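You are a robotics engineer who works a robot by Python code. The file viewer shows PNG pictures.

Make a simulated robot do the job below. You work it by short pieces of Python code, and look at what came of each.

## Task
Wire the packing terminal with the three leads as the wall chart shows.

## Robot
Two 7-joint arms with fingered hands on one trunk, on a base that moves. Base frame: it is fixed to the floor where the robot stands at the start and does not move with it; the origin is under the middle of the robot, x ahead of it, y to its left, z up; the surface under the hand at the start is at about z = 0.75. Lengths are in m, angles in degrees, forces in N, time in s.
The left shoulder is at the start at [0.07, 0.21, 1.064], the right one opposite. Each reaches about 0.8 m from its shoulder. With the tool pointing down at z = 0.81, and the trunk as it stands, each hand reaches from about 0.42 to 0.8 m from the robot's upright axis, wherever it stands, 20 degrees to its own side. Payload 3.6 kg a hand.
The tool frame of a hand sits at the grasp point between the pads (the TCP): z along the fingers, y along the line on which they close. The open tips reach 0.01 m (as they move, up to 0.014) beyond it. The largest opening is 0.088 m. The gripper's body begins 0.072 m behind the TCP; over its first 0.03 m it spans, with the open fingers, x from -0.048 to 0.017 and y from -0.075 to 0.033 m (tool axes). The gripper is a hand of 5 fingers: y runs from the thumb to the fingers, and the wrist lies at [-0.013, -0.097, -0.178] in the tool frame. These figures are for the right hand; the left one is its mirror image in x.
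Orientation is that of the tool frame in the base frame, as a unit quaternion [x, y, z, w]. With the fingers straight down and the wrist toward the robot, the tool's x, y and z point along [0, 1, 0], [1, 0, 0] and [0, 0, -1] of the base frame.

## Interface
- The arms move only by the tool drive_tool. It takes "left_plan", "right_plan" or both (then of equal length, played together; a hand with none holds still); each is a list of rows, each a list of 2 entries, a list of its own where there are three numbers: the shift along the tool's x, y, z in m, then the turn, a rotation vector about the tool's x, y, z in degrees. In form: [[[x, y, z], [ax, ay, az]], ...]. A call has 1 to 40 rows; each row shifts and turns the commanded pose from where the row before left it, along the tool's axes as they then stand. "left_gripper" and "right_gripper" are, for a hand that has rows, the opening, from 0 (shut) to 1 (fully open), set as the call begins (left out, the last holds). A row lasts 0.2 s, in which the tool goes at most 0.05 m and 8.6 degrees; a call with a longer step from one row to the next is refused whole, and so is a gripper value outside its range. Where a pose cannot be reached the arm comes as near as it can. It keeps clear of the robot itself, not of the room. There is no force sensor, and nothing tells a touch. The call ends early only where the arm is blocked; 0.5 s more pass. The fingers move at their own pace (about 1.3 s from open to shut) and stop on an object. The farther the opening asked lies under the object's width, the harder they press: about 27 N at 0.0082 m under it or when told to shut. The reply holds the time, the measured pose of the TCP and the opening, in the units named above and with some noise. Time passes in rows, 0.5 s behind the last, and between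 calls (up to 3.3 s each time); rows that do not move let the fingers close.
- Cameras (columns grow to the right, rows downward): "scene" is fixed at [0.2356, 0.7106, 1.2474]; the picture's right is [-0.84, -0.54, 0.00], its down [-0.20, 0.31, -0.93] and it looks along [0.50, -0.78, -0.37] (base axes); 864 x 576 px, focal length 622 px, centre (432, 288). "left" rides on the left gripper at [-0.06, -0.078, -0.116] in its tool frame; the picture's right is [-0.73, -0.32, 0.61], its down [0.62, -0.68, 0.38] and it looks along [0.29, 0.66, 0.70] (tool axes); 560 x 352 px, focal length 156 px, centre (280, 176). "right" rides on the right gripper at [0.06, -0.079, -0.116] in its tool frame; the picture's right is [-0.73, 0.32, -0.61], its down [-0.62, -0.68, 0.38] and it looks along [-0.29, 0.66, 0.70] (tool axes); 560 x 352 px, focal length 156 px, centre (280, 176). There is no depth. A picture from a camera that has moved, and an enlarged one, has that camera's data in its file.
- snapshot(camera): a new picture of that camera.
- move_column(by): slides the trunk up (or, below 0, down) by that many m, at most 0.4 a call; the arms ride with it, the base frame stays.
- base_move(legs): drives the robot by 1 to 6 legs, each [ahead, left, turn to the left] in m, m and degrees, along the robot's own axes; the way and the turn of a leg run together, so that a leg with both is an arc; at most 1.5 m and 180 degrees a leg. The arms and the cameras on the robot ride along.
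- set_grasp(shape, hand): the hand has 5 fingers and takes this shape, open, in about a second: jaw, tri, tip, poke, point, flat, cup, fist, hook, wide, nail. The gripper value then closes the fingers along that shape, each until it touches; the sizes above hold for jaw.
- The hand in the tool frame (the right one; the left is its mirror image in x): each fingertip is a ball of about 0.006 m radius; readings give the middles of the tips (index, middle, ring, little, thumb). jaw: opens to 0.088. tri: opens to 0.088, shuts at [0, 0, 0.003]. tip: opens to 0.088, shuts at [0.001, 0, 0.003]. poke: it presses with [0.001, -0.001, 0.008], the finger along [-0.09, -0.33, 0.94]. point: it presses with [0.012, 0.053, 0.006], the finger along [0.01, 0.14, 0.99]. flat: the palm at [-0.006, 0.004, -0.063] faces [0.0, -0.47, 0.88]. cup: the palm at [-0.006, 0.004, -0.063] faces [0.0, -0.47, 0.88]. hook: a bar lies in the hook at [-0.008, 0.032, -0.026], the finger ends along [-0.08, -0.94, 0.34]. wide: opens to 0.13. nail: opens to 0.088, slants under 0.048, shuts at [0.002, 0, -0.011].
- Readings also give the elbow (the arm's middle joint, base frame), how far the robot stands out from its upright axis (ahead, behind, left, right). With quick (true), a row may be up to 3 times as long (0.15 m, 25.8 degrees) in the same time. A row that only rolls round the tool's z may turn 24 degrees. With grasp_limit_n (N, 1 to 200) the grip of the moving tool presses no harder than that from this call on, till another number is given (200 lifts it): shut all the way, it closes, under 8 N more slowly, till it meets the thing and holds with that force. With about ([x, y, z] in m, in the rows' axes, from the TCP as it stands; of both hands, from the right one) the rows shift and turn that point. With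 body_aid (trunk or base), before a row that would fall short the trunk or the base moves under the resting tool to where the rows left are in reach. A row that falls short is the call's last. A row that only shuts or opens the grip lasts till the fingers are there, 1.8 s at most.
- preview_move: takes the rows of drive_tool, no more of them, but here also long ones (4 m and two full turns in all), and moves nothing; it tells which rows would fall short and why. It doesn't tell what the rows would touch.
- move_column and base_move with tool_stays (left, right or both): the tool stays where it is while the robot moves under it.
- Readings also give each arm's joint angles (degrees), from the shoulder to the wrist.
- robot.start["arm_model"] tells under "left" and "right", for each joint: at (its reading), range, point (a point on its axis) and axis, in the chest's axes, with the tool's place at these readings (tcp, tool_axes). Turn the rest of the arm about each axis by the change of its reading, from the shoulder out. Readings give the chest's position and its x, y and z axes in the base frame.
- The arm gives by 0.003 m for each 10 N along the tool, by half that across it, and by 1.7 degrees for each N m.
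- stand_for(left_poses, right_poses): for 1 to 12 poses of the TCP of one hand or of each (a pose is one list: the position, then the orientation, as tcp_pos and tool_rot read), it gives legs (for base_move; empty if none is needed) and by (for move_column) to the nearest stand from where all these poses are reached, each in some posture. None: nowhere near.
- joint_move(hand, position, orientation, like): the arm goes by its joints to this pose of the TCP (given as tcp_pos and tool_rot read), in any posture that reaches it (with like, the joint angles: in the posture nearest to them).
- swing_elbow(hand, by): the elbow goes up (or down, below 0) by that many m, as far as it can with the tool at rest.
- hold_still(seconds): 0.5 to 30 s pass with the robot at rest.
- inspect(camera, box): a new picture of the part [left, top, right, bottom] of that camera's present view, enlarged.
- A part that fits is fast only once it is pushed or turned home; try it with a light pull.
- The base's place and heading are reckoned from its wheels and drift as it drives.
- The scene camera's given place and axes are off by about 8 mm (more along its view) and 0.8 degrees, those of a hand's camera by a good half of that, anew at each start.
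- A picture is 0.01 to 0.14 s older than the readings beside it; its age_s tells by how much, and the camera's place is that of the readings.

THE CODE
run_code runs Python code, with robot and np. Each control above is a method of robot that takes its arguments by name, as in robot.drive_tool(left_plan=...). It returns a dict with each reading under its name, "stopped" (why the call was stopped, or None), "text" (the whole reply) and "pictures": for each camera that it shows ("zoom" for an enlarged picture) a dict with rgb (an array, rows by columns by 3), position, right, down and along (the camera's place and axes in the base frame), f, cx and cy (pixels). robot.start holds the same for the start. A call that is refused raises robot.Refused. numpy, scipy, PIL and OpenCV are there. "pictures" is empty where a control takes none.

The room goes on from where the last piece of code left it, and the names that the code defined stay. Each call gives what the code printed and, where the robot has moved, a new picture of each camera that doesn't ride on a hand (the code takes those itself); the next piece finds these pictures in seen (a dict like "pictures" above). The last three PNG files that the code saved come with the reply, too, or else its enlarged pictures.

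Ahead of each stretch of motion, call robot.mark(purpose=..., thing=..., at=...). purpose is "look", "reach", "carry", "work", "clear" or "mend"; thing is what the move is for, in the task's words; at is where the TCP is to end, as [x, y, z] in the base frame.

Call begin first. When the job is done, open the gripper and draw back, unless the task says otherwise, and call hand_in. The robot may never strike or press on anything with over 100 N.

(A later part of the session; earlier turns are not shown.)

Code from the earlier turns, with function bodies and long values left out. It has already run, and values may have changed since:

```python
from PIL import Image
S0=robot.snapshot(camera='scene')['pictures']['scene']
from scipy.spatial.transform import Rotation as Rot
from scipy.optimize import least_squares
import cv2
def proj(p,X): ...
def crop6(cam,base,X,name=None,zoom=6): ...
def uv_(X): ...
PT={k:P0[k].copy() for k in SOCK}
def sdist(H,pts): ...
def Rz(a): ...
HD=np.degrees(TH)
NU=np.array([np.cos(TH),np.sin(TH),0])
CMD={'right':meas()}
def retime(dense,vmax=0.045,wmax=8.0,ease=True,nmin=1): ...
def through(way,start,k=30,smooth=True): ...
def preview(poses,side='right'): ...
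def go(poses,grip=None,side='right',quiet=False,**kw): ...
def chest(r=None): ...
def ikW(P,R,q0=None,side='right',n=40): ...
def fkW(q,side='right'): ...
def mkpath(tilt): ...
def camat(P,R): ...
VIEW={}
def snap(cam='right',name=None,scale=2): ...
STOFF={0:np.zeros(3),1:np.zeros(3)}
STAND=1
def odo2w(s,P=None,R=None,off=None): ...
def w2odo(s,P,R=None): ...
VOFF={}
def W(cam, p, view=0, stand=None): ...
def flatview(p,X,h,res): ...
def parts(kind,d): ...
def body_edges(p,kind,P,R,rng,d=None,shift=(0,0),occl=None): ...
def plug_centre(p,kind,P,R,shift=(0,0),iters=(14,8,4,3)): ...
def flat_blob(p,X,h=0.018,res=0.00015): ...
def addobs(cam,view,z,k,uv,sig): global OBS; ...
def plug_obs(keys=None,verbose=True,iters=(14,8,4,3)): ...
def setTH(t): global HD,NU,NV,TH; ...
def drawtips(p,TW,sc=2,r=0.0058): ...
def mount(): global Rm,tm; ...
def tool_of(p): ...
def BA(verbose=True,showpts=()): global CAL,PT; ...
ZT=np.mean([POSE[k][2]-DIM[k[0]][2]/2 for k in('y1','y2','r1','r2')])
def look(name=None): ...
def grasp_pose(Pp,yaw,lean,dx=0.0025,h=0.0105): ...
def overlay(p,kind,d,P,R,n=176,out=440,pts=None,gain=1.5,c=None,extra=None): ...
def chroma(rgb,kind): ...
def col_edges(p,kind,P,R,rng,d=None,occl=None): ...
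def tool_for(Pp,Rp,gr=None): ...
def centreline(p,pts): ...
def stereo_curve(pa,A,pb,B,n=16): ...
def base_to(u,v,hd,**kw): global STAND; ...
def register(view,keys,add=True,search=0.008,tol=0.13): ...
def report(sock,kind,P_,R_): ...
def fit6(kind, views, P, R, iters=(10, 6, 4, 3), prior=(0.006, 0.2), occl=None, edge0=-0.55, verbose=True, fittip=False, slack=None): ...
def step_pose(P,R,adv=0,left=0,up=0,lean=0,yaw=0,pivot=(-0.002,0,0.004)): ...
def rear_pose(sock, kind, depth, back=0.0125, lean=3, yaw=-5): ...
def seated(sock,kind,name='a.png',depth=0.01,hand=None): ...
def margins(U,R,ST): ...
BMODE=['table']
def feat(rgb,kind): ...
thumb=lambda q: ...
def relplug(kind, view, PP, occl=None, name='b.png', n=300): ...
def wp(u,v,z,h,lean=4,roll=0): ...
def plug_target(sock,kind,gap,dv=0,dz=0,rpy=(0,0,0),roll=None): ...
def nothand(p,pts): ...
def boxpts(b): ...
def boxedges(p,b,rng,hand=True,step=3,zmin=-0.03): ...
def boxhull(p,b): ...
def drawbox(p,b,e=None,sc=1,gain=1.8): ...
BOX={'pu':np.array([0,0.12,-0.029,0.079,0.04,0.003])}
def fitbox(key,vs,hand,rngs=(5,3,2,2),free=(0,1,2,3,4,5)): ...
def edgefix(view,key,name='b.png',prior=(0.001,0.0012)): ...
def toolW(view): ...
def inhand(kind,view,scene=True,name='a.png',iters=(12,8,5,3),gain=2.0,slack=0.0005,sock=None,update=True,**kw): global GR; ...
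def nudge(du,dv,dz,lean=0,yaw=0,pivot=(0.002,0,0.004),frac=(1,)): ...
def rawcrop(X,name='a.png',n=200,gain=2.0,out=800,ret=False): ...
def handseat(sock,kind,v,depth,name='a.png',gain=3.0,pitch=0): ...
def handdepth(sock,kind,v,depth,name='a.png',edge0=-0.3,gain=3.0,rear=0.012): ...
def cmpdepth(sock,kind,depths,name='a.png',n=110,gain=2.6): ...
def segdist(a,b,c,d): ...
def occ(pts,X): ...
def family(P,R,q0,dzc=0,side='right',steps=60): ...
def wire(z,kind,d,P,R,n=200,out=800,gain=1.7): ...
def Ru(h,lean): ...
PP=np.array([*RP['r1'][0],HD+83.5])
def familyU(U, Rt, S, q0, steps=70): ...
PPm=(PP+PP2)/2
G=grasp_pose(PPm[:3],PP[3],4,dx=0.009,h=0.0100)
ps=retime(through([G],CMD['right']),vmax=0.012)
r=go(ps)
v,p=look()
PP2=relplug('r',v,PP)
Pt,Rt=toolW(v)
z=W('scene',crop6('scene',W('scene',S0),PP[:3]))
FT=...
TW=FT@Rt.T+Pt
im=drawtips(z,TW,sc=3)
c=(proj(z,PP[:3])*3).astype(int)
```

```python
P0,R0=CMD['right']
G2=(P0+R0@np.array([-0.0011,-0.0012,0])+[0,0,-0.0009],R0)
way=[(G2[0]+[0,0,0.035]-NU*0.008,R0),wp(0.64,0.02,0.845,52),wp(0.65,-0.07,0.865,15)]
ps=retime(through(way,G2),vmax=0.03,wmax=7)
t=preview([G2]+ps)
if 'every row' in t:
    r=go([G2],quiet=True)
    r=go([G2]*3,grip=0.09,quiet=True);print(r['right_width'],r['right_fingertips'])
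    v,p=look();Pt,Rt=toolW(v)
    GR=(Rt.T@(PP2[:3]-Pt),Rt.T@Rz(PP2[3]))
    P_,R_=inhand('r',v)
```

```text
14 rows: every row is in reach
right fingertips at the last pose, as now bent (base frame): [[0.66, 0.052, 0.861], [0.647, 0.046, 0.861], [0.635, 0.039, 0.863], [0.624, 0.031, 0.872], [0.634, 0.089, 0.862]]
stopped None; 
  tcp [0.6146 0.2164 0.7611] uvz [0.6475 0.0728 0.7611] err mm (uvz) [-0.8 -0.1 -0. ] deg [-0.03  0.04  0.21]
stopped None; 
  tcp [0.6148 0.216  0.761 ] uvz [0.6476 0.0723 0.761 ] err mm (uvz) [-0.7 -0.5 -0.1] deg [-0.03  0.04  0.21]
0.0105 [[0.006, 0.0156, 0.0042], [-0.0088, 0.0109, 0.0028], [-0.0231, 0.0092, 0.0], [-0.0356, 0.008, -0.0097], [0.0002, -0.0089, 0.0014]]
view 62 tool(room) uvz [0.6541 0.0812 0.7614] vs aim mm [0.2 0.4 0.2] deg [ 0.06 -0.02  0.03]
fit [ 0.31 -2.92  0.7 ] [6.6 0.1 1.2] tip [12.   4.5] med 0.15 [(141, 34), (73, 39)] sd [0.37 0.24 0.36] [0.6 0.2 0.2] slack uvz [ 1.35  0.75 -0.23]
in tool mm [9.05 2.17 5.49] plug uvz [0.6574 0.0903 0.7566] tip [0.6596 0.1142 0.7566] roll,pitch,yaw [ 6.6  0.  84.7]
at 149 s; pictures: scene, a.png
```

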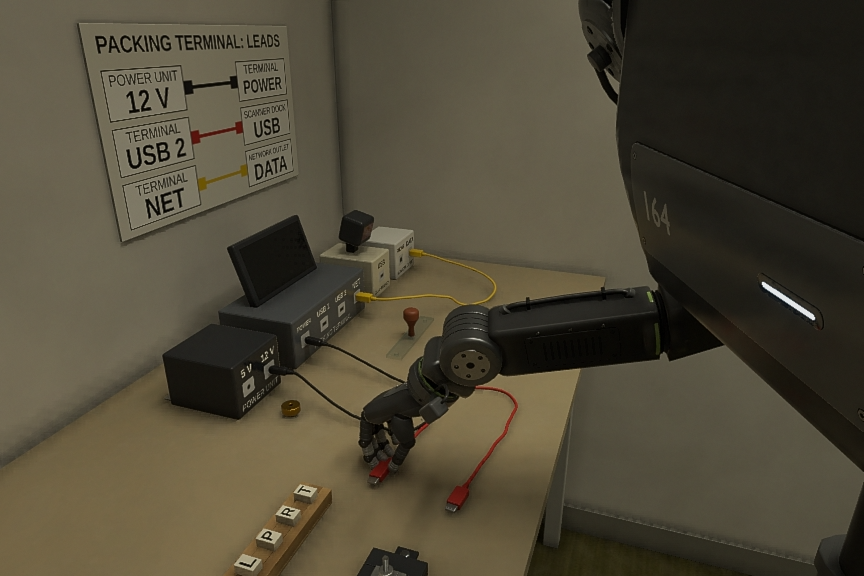

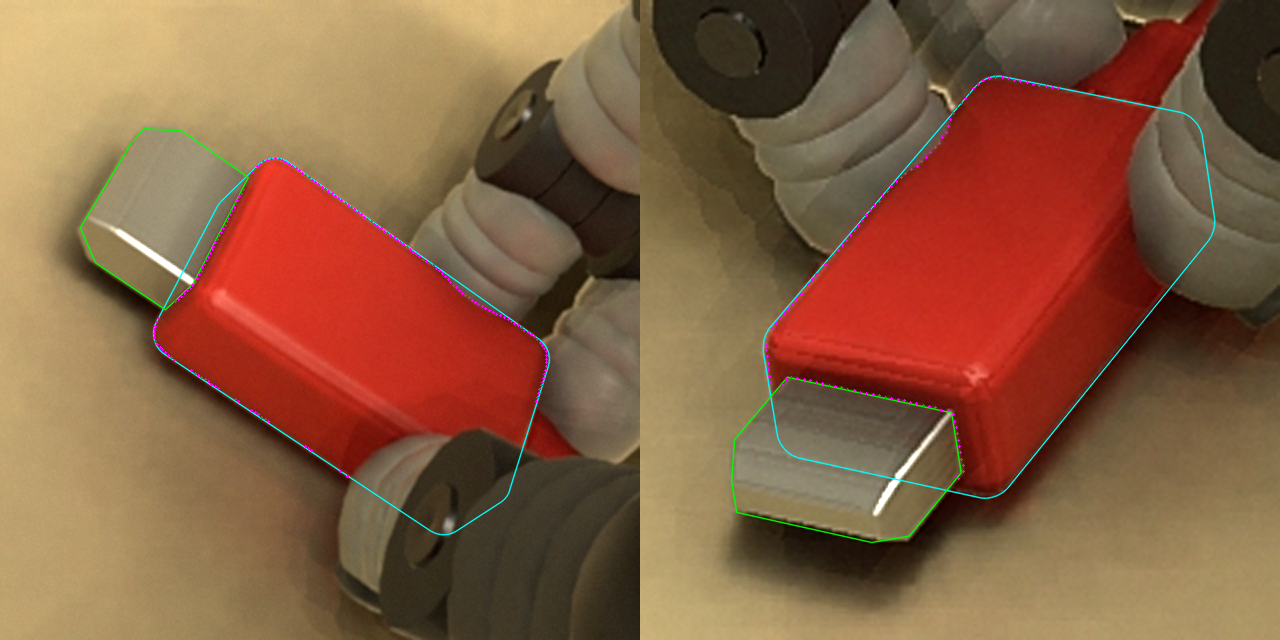

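```python
P0,R0=CMD['right']
way=[(P0+[0,0,0.035]-NU*0.008,R0),wp(0.64,0.02,0.845,52),wp(0.65,-0.07,0.865,15)]
ps=retime(through(way,CMD['right']),vmax=0.03,wmax=7)
robot.mark(purpose='carry',thing='red plug to the scanner dock USB',at=[float(x) for x in plug_target('USB','r',0.002)[0]])
r=go(ps);print(r['right_fingertips'])
v,p=look()
P_,R_=inhand('r',v,scene=False)
```

```text
t 152.5; stopped None; right_width 0.0071; right_joint angles [-9.7, -8.3, 54.1, 122.8, -20.2, -81.0, 44.2]; right_elbow [0.308, 0.2275, 0.965]; 
  tcp [0.6442 0.0701 0.8632] uvz [ 0.6435 -0.0764  0.8632] err mm (uvz) [ 0.2  1.5 -1.8] deg [-0.34  0.25  0.24]
[[0.0045, 0.0122, 0.0044], [-0.0089, 0.0084, 0.003], [-0.0223, 0.008, -0.0001], [-0.0354, 0.006, -0.0104], [-0.0006, -0.0133, 0.0034]]
view 63 tool(room) uvz [ 0.6493 -0.0695  0.8641] vs aim mm [-0.7  0.6 -0.9] deg [-0.27  0.24  0.07]
fit [ 0.66  2.93 -1.65] [-5.7 -4.5  7.7] tip [12.   4.5] med 0.14 [(174, 43)] sd [0.06 0.17 0.22] [0.9 0.3 0.2] slack uvz [-0.  0. -0.]
in tool mm [ 9.56 -0.95  6.82] plug uvz [ 0.6587 -0.066   0.8579] tip [ 0.6806 -0.0564  0.8598] roll,pitch,yaw [ 0.7 -4.5 23.4]
at 152 s; pictures: scene, a.png
```

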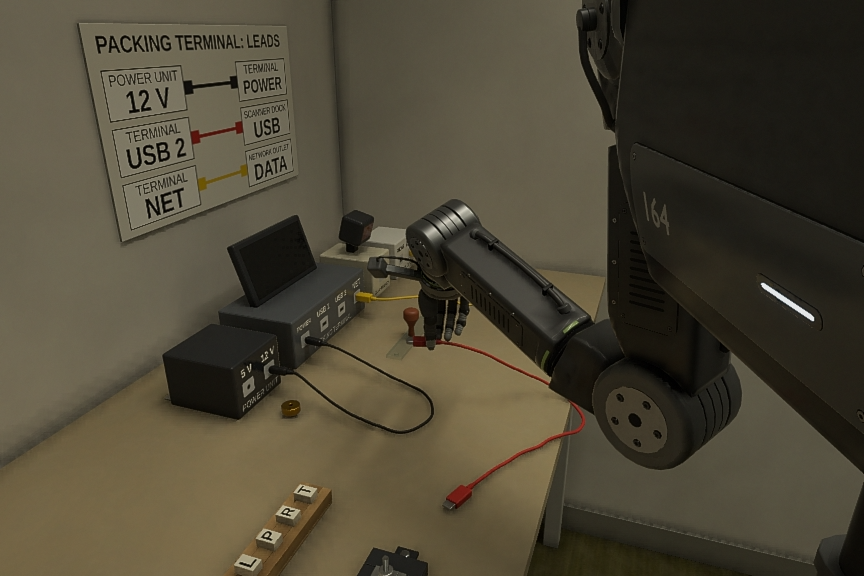

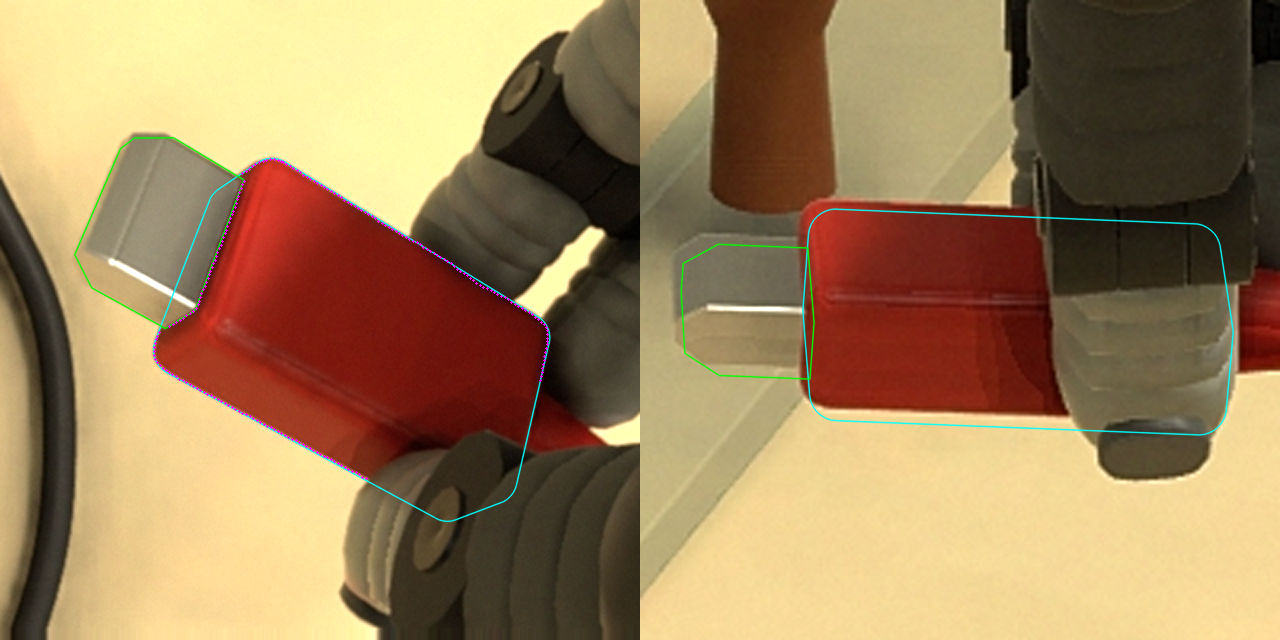

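```python
r=base_to(0.25,0.05,35)
v,p=look('h')
Image.fromarray(np.clip(p['rgb']*1.5,0,255).astype(np.uint8)).resize((1120,704),Image.BICUBIC).save('h.png')
print(register(v,['USB1','USB2','USB','PHONE','cD','cS','cB','cN'],add=False,search=0.015))
```

```text
leg [-0.129 -0.238 11.352]
t 155.1; stopped None; right_tcp_pos [0.7513, -0.0858, 0.8636]; right_tool_rot [0.942, 0.334, 0.031, -0.009]; right_width 0.0071; right_joint angles [-9.7, -8.3, 54.0, 122.8, -20.3, -81.0, 44.3]; right_elbow [0.3914, 0.0011, 0.9645]; robot x, y, heading [0.2246, 0.1056, 47.2]; chest position [0.2268, 0.1044, 1.2721]; stands out [0.607, 0.267, 0.474, 0.559]; 
stand 6 [0.2484 0.0573] 34.647998802888665
view 64 tool(room) uvz [ 0.7206 -0.2428  0.8652] vs aim mm [  70.  -173.9    1.1] deg [-0.02  0.05 11.31]
USB1 [ 4.5 -1.9] 1.02 | USB2 [ 3.6 -2. ] 1.01 | USB [ 1.2 -2. ] 0.99 | PHONE [-0.2 -2.1] 0.99 | 
{'USB1': array([246.9046, 185.8233]), 'USB2': array([258.9622, 184.6389]), 'USB': array([274.3971, 178.8512]), 'PHONE': array([277.7333, 179.9268])}
at 155 s; pictures: scene, h.png
```

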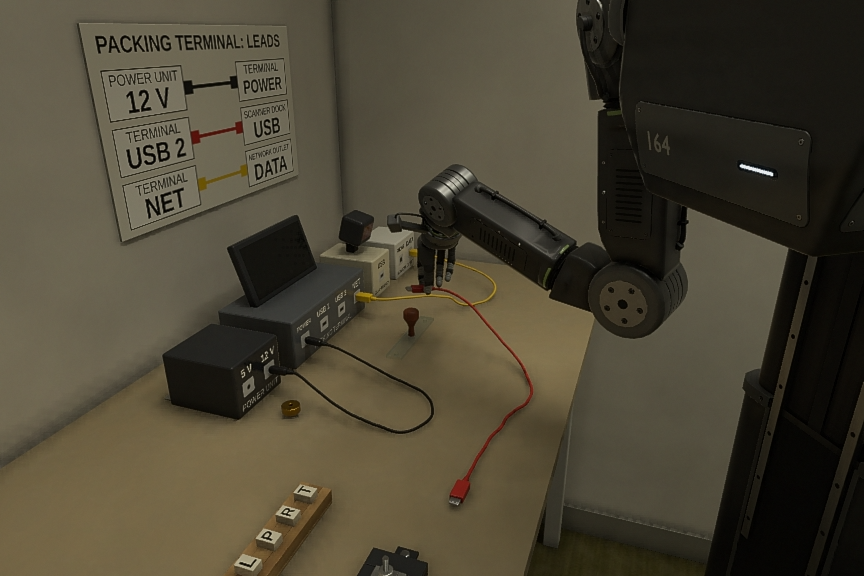

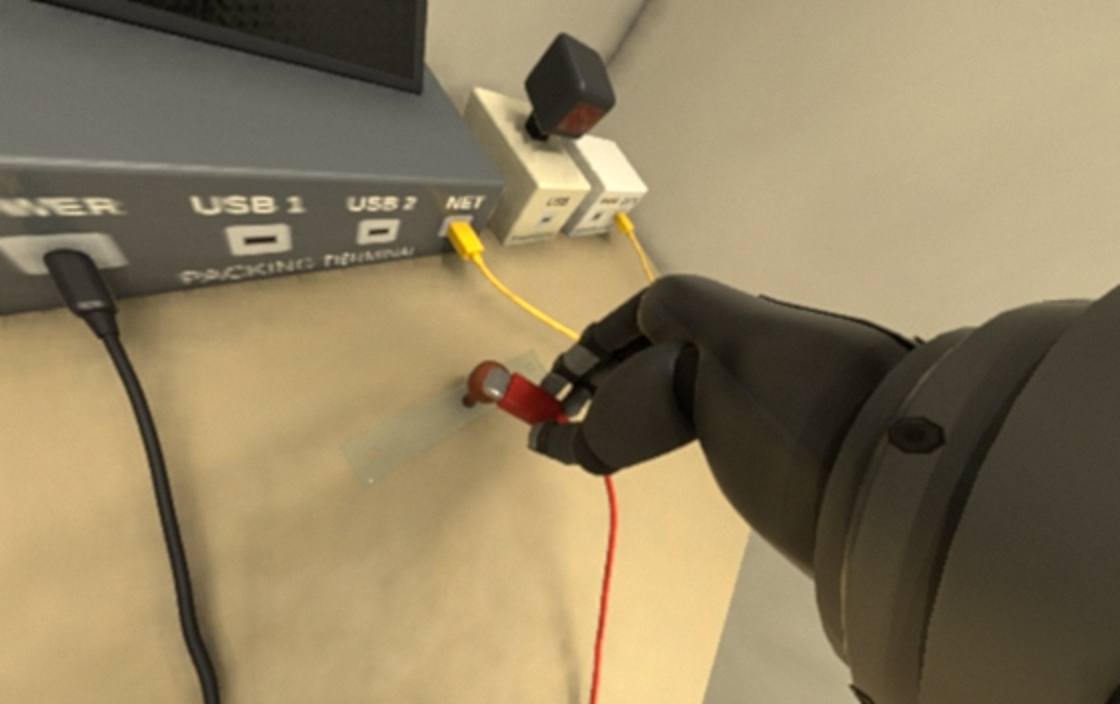

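```python
register(64,['USB1','USB2','USB','PHONE'],search=0.015);BA(verbose=False)
register(64,['USB1','USB2','USB','PHONE'],add=False)
P_,R_=inhand('r',64)
tgt=plug_target('USB','r',0.070,dz=0.006)
print(uv_(odo2w(STAND,tgt[0])[0]),np.round(Rot.from_matrix(Rz(-HD)@odo2w(STAND,*tgt)[1]@np.diag([1,-1,-1])).as_euler('xyz',degrees=True),1))
way=[wp(0.70,-0.37,0.862,5,lean=2),wp(0.715,-0.475,0.835,-10,lean=0),tgt]
ps=retime(through(way,CMD['right']),vmax=0.032,wmax=7)
t=preview(ps+retime(through([plug_target('USB','r',-0.015)],tgt)))
print([np.round(uv_(odo2w(STAND,p)[0]),3) for p,_ in ps])
```

```text
USB1 [ 4.5 -1.9] 1.02 | USB2 [ 3.6 -2. ] 1.01 | USB [ 1.2 -2. ] 0.99 | PHONE [-0.2 -2.1] 0.99 | 
USB1 [ 0. -0.] 0.99 | USB2 [-0. -0.] 0.99 | USB [-0.  0.] 0.96 | PHONE [-0. -0.] 0.95 | 
fit [ 0.47 -0.23  0.33] [-0.1 -0.8 -0.8] tip [12.   4.5] med 0.12 [(174, 43), (82, 14)] sd [0.15 0.48 0.19] [0.4 0.2 0.2] slack uvz [-0.34 -0.07 -0.16]
in tool mm [10.05 -0.78  6.49] plug uvz [ 0.7315 -0.2425  0.859 ] tip [ 0.7513 -0.2292  0.8612] roll,pitch,yaw [ 0.7 -5.2 34. ]
[ 0.7859 -0.4357  0.8038] [-1.5  1.5 -7.6]
16 rows: every row is in reach
right fingertips at the last pose, as now bent (base frame): [[0.943, -0.249, 0.792], [0.929, -0.247, 0.794], [0.915, -0.247, 0.797], [0.902, -0.246, 0.807], [0.935, -0.224, 0.793]]
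[array([ 0.72 , -0.262,  0.865]), array([ 0.715, -0.291,  0.864]), array([ 0.709, -0.319,  0.863]), array([ 0.704, -0.348,  0.862]), array([ 0.702, -0.377,  0.859]), array([ 0.705, -0.405,  0.853]), array([ 0.709, -0.433,  0.846]), array([ 0.714, -0.46 ,  0.838]), array([ 0.736, -0.463,  0.826]), array([ 0.76 , -0.45 ,  0.815]), array([ 0.778, -0.44 ,  0.807]), array([ 0.786, -0.436,  0.804])]
at 155 s; pictures: scene, a.png
```

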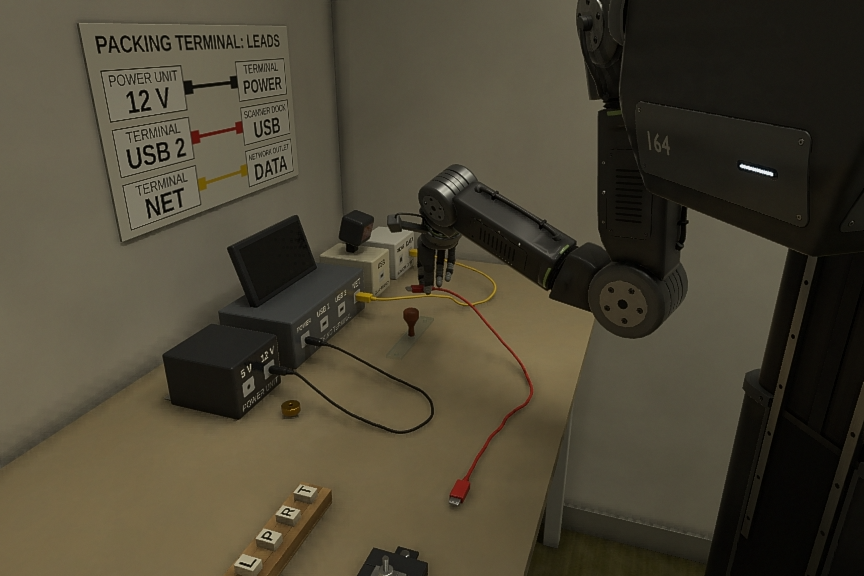

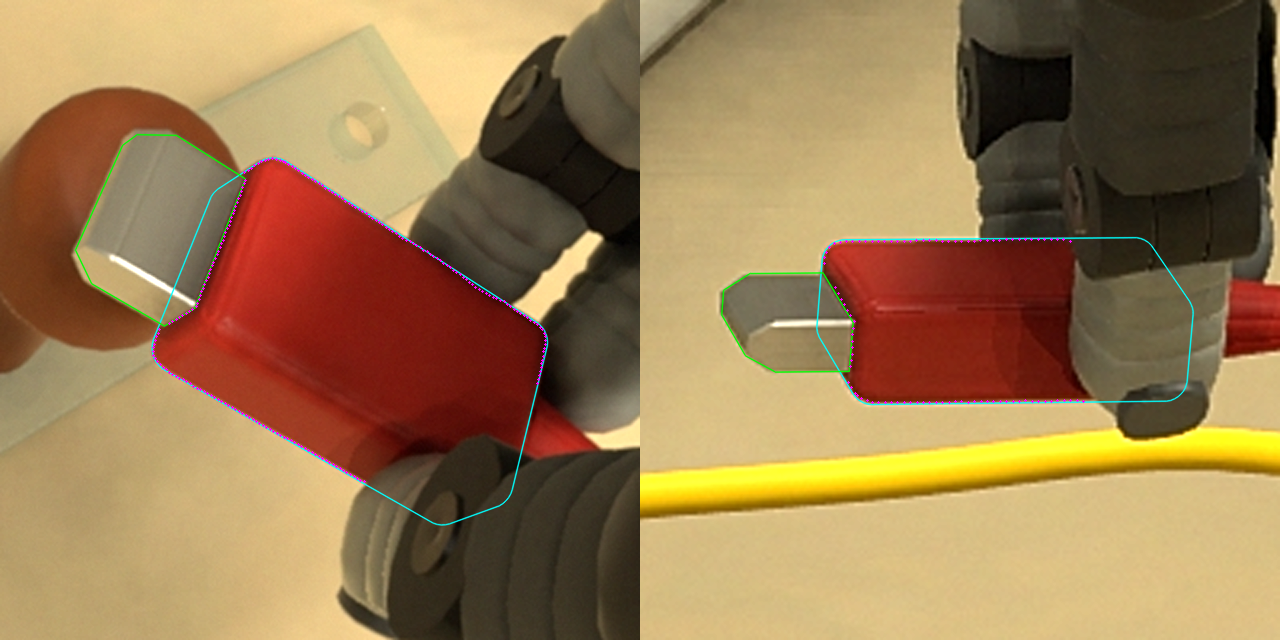

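```python
r=go(ps);print(r['right_fingertips'])
v,p=look('h')
Image.fromarray(np.clip(p['rgb']*1.5,0,255).astype(np.uint8)).resize((1120,704),Image.BICUBIC).save('h.png')
register(v,['USB2','USB','PHONE']);BA(verbose=False)
P_,R_=inhand('r',v,sock='USB')
```

```text
t 158.6; stopped None; right_width 0.0071; right_joint angles [24.0, 18.9, 86.8, 67.6, -54.0, -64.0, 54.2]; right_elbow [0.6037, 0.0148, 1.0141]; 
  tcp [ 0.8534 -0.2561  0.8024] uvz [ 0.774  -0.4413  0.8024] err mm (uvz) [-0.3 -1.6 -1.4] deg [ 0.24 -0.12 -0.05]
[[0.0045, 0.0122, 0.0044], [-0.0089, 0.0084, 0.003], [-0.0223, 0.008, -0.0001], [-0.0354, 0.006, -0.0104], [-0.0006, -0.0133, 0.0034]]
view 65 tool(room) uvz [ 0.7865 -0.4358  0.8019] vs aim mm [ 0.6 -0.  -1.9] deg [ 0.14 -0.13 -0.06]
USB [2.5 2.7] 0.95 | PHONE [5.1 2.4] 0.93 | 
fit [0.33 0.11 1.31] [ 0.7 -0.4  0.5] tip [12.   4.5] med 0.13 [(168, 44), (65, 0)] sd [0.19 0.45 0.2 ] [0.6 0.2 0.2] slack uvz [-0.32  0.21 -0.79]
in tool mm [10.33 -0.9   5.17] plug uvz [ 0.7959 -0.4369  0.797 ] tip [ 0.8199 -0.4367  0.7972] roll,pitch,yaw [ 0.8 -0.6  0.4]
tip - socket (u,v,z) mm [-69.94  -0.24   6.28]
at 159 s; pictures: scene, h.png, a.png
```

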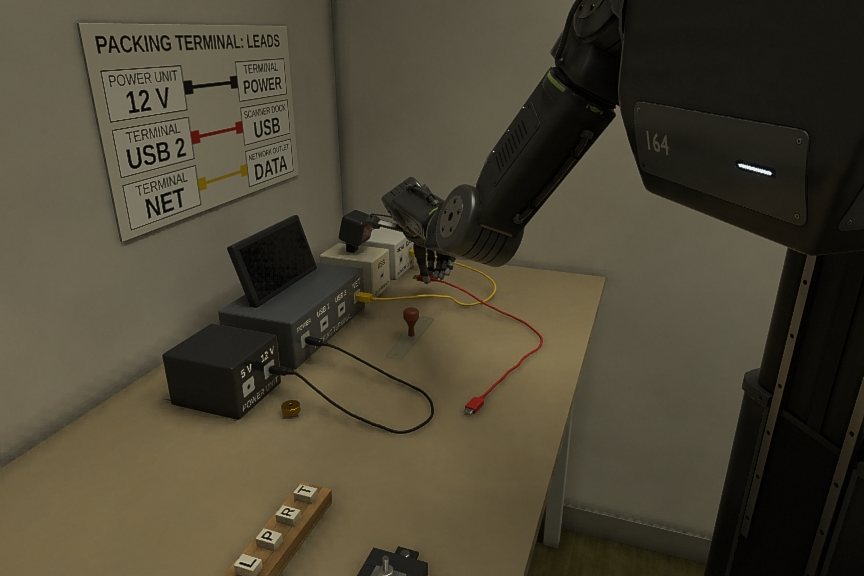

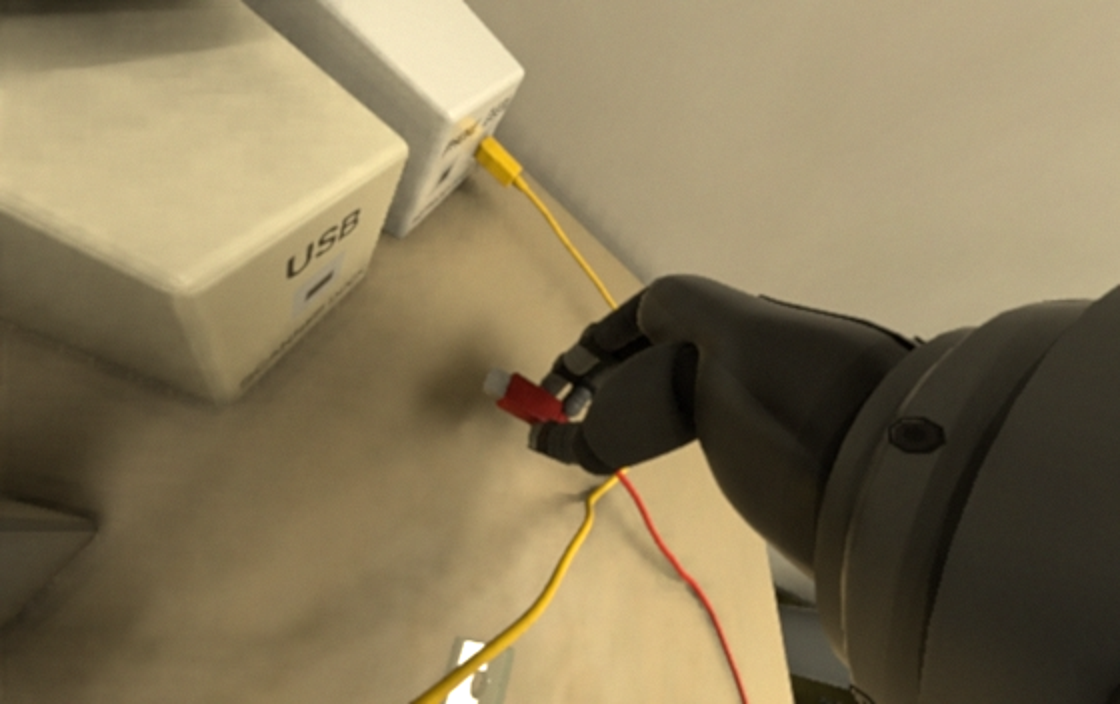

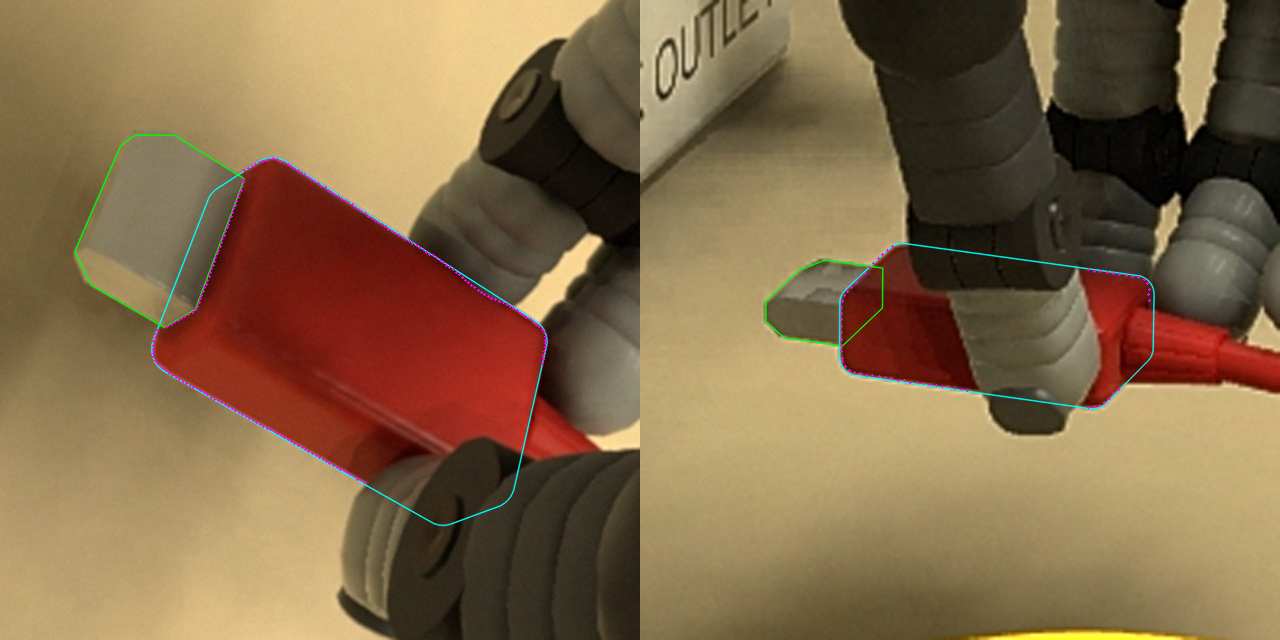

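```python
tgt=plug_target('USB','r',0.0045)
ps=retime(through([tgt],CMD['right']),vmax=0.02)
t=preview(ps)
if 'every row' in t:
    r=go(ps)
    v,p=look()
    P_,R_=inhand('r',v,sock='USB')
    rawcrop(PT['USB']-NU*0.01,'b.png',n=160,gain=2.0)
```

```text
5 rows: every row is in reach
right fingertips at the last pose, as now bent (base frame): [[0.924, -0.253, 0.793], [0.91, -0.251, 0.794], [0.896, -0.251, 0.798], [0.883, -0.249, 0.808], [0.916, -0.228, 0.793]]
t 160.0; stopped None; right_width 0.0071; right_joint angles [29.0, 31.9, 79.8, 40.5, -62.7, -61.7, 71.5]; right_elbow [0.6497, -0.0209, 1.0611]; 
  tcp [ 0.9208 -0.2415  0.7962] uvz [ 0.8429 -0.4423  0.7962] err mm (uvz) [ 2.8 -2.3 -0.2] deg [-0.42 -0.02 -0.12]
view 66 tool(room) uvz [ 0.8504 -0.4387  0.7974] vs aim mm [-0.7 -3.   1. ] deg [-0.32  0.08 -0.05]
fit [ 1.53  1.25 -1.07] [ 0.3  0.5 -0.2] tip [12.   4.5] med 0.17 [(127, 0), (62, 0)] sd [0.22 0.45 0.2 ] [0.8 0.5 0.4] slack uvz [-1.66 -0.91  0.37]
in tool mm [11.7  -2.39  6.13] plug uvz [ 0.8621 -0.4382  0.7908] tip [ 0.8861 -0.4383  0.7906] roll,pitch,yaw [-0.1  0.5 -0.2]
tip - socket (u,v,z) mm [-3.68 -1.88 -0.31]
at 160 s; pictures: scene, a.png, b.png
```

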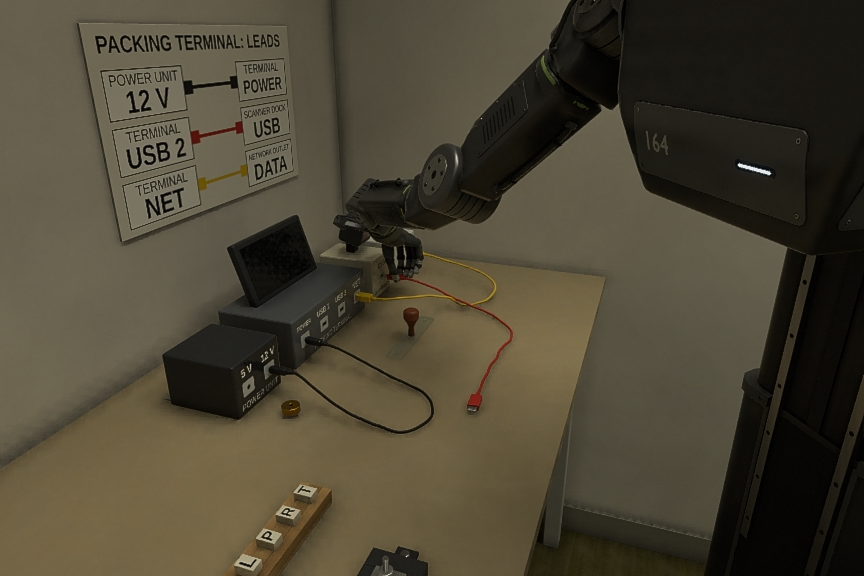

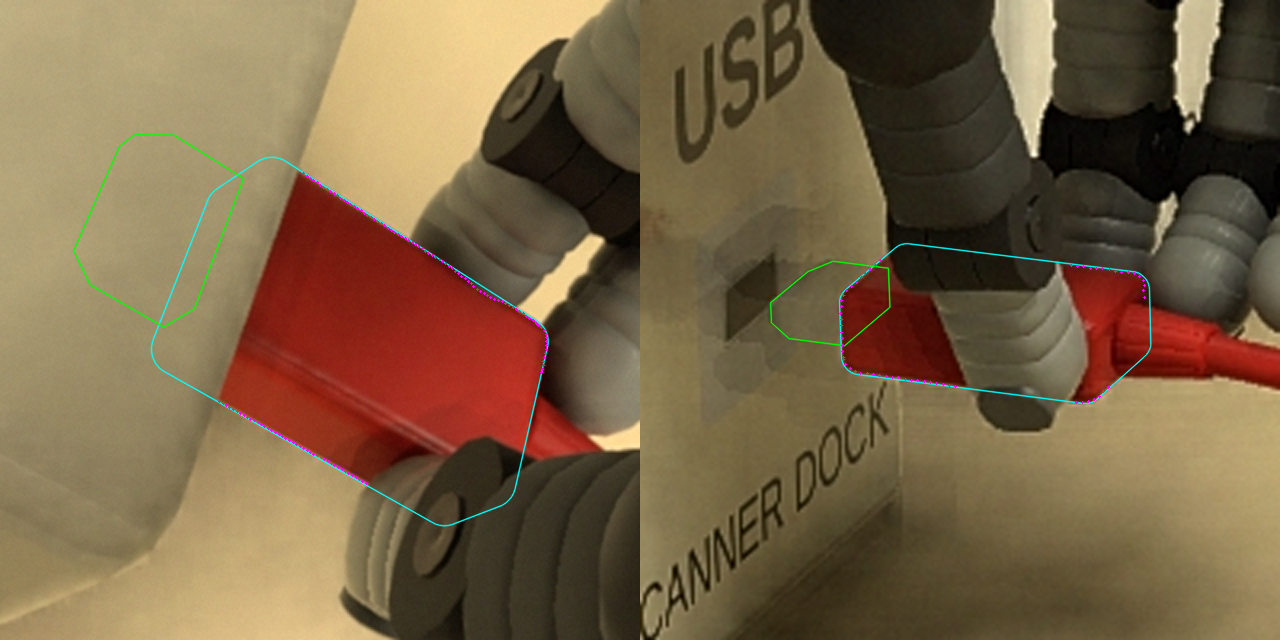

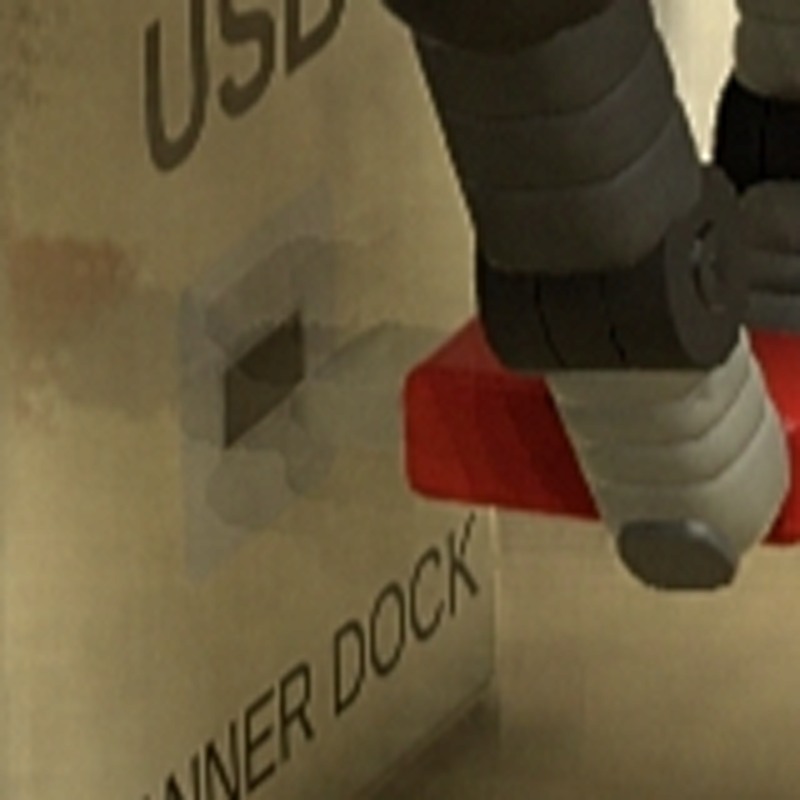

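```python
Image.fromarray(np.vstack([cv2.resize(np.clip(VIEW[k]['base']['rgb']*1.6,0,255).astype(np.uint8),(1120,704),interpolation=cv2.INTER_CUBIC) for k in (66,)])).save('a.png')
print(VOFF.get(('right',65)),STOFF[6])
```

```text
[ 0.0006 -0.0002 -0.      0.0003  0.0003  0.0001] [0.0071 0.0012 0.0079]
at 160 s; pictures: a.png
```

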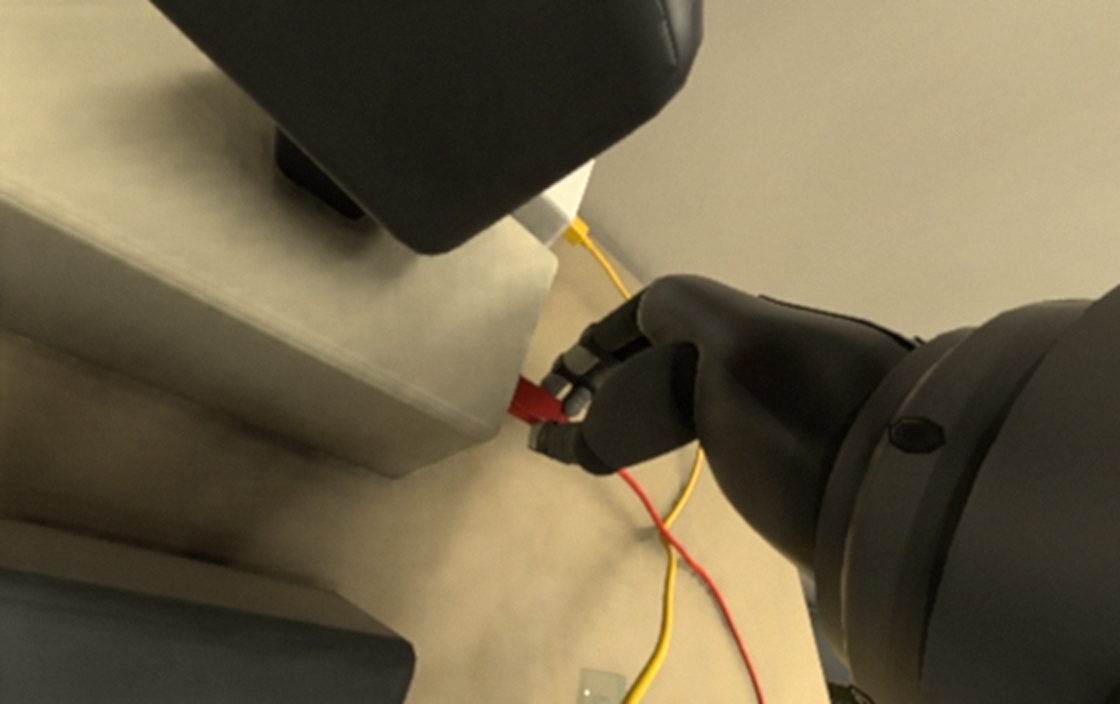

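```python
dv=uv_(PT['USB']-PT['12V'])[1]
BOX['dock']=np.array([0.0003,0.12,dv-0.0425,dv+0.0425,0.0445,0.0033])
z=W('right',VIEW[65]['base'],65)
Image.fromarray(np.vstack([drawbox(z,BOX['dock'],sc=2,gain=1.5),drawbox(W('right',VIEW[66]['base'],66),BOX['dock'],sc=2,gain=1.5)])).save('a.png')
```

```text
at 160 s; pictures: a.png
```

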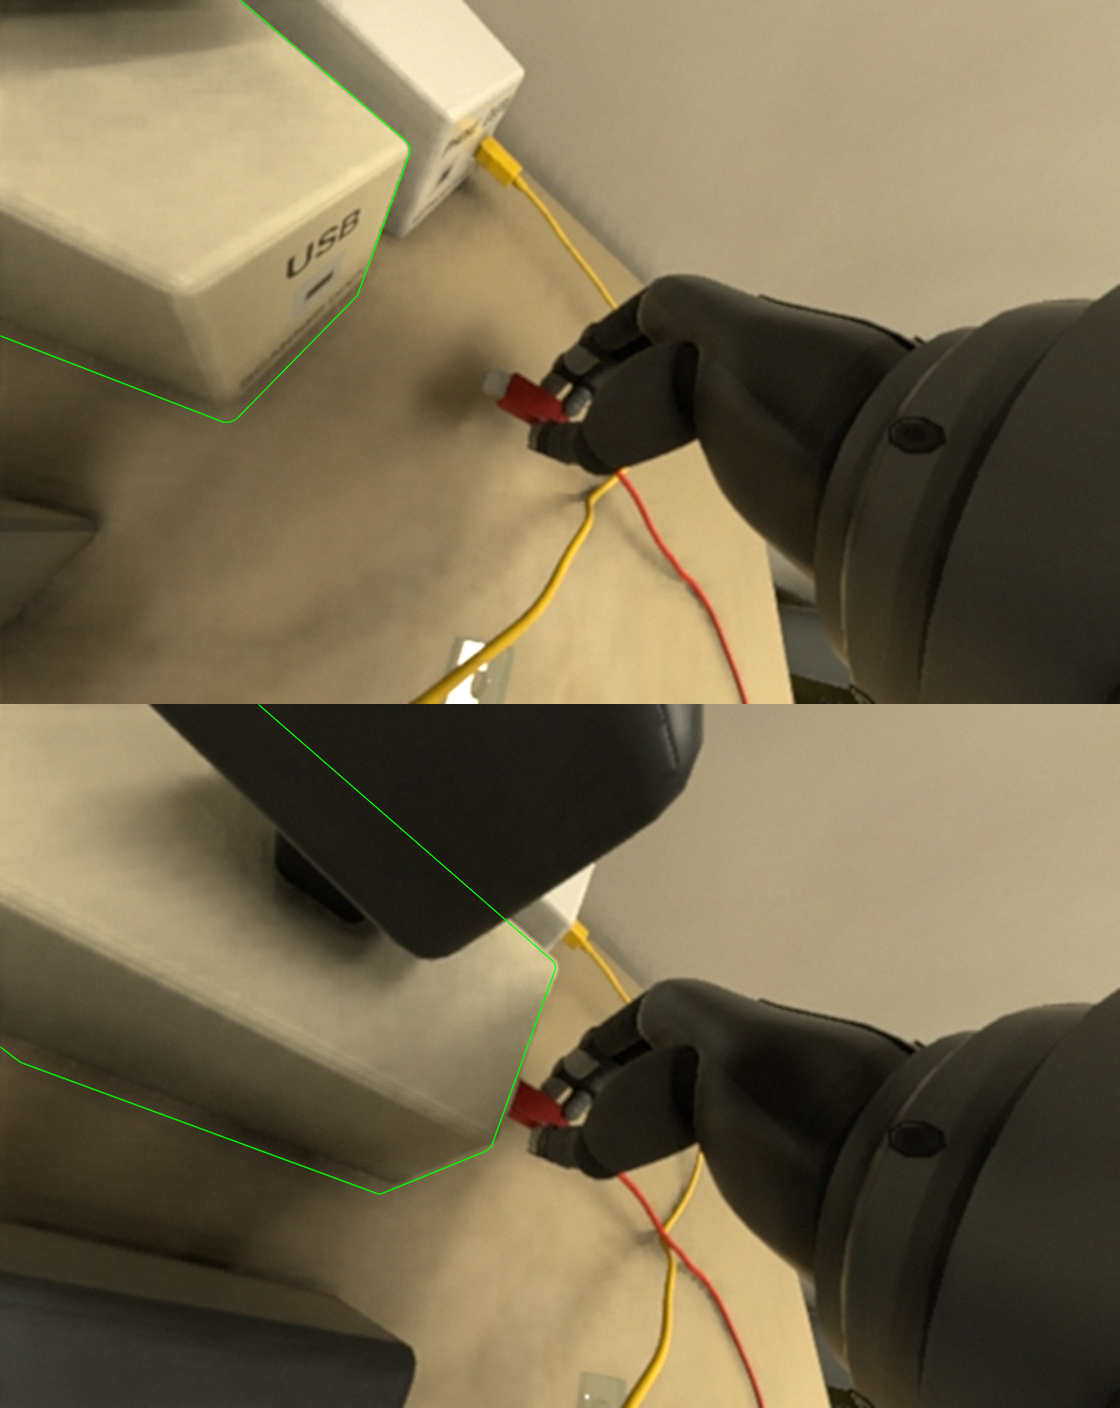

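```python
vs=[W('right',VIEW[65]['base'],65),W('right',VIEW[64]['base'],64)]
x=np.array([0.0425,0.0445,0.0003])
mk=lambda x:np.array([x[2],0.12,dv-x[0],dv+x[0],x[1],0.0033])
for rng in (3,2,1.5):
    E=[boxedges(p,mk(x),rng) for p in vs]
    s=least_squares(lambda x:np.concatenate([sdist(boxhull(p,mk(x)),e) for p,e in zip(vs,E) if len(e)]+[[(x[1]-0.0445)/0.0002,(x[2]-0.0006)/0.0002]]),x,x_scale=0.001,loss='cauchy',f_scale=0.3);x=s.x
print(x*1000,[len(e) for e in E],np.median(np.abs(s.fun)))
BOX['dock']=mk(x)
edgefix(66,'dock')
P_,R_=inhand('r',66,sock='USB',slack=0.0004)
```

```text
[41.632  45.0189  0.1907] [170, 418] 0.13411032783269938
edge fix uvz mm [ 0.8   1.98 -0.07] deg [-0.04 -0.   -0.06] sd [0.17 0.18 0.2 ] med 0.12
fit [-1.24 -0.84  0.6 ] [ 0.  -0.2  0.2] tip [12.   4.5] med 0.14 [(125, 0), (62, 0)] sd [0.18 0.37 0.16] [0.8 0.5 0.4] slack uvz [-0.52 -0.11 -0.3 ]
in tool mm [10.58 -1.36  5.61] plug uvz [ 0.8616 -0.437   0.7914] tip [ 0.8856 -0.437   0.7912] roll,pitch,yaw [ 0.   0.4 -0.1]
tip - socket (u,v,z) mm [-4.2  -0.56  0.27]
at 160 s; pictures: b.png, a.png
```

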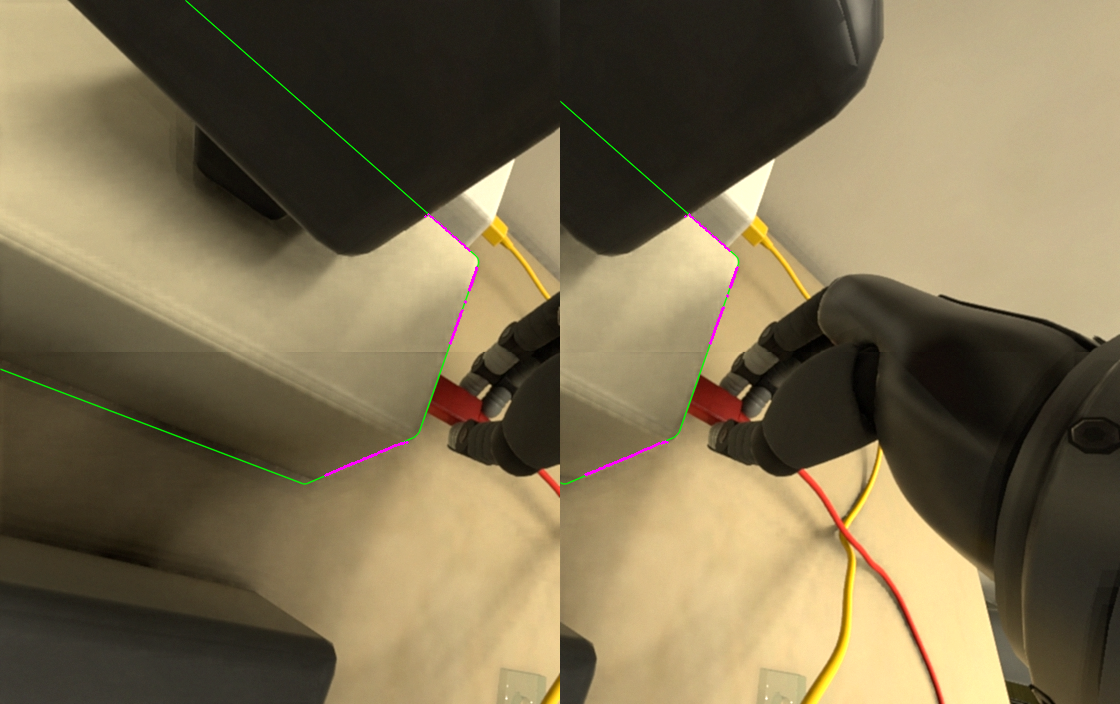

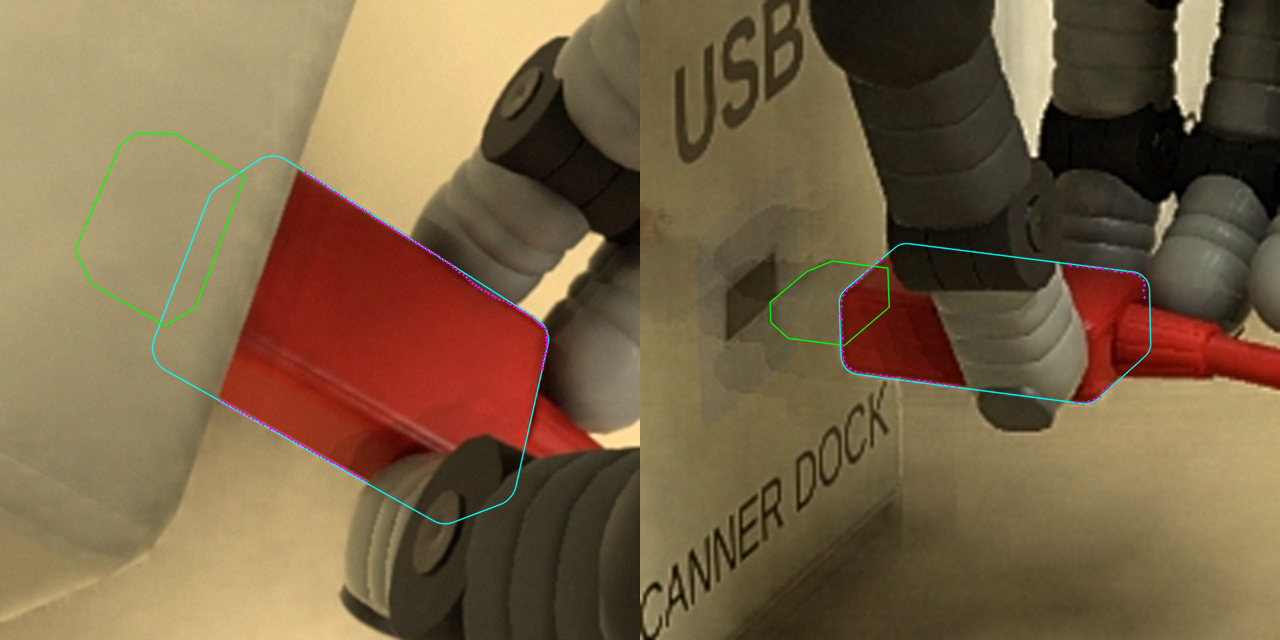

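```python
robot.mark(purpose='work',thing='red plug into the scanner dock USB',at=[float(x) for x in CMD['right'][0]+NU*0.0135])
ps=nudge(0.0085,0.0007,-0.0002,frac=((0.2,1),(0.5,1),(0.8,1),(1,1)))
r=go(ps);aim=CMD['right']
v,p=look()
edgefix(v,'dock')
P_,R_=inhand('r',v,sock='USB',slack=0.0004)
rawcrop(PT['USB']-NU*0.01,'b.png',n=160,gain=2.0)
```

```text
t 161.1; stopped None; right_width 0.0071; right_joint angles [29.8, 34.1, 78.7, 35.7, -63.6, -61.2, 74.4]; right_elbow [0.6557, -0.0238, 1.0701]; 
  tcp [ 0.9255 -0.2406  0.7962] uvz [ 0.8477 -0.4425  0.7962] err mm (uvz) [-0.2 -0.1 -1. ] deg [-0.09 -0.14 -0.06]
view 67 tool(room) uvz [ 0.8575 -0.4361  0.7957] vs aim mm [-1.5  1.9 -1.6] deg [ 0.06  0.01 -0.17]
edge fix uvz mm [ 0.28 -0.37  0.56] deg [-0.01 -0.   -0.03] sd [0.22 0.21 0.23] med 0.18
fit [-0.67  0.49  0.4 ] [-0.5 -0.8  1.2] tip [12.   4.5] med 0.15 [(65, 0), (63, 0)] sd [0.19 0.4  0.18] [0.9 0.5 0.6] slack uvz [-0.32 -0.1  -0.11]
in tool mm [ 9.83 -1.73  5.21] plug uvz [ 0.8675 -0.4363  0.7907] tip [ 0.8915 -0.4359  0.7908] roll,pitch,yaw [-0.5 -0.4  1. ]
tip - socket (u,v,z) mm [ 1.68  0.56 -0.11]
at 161 s; pictures: scene, a.png, b.png
```

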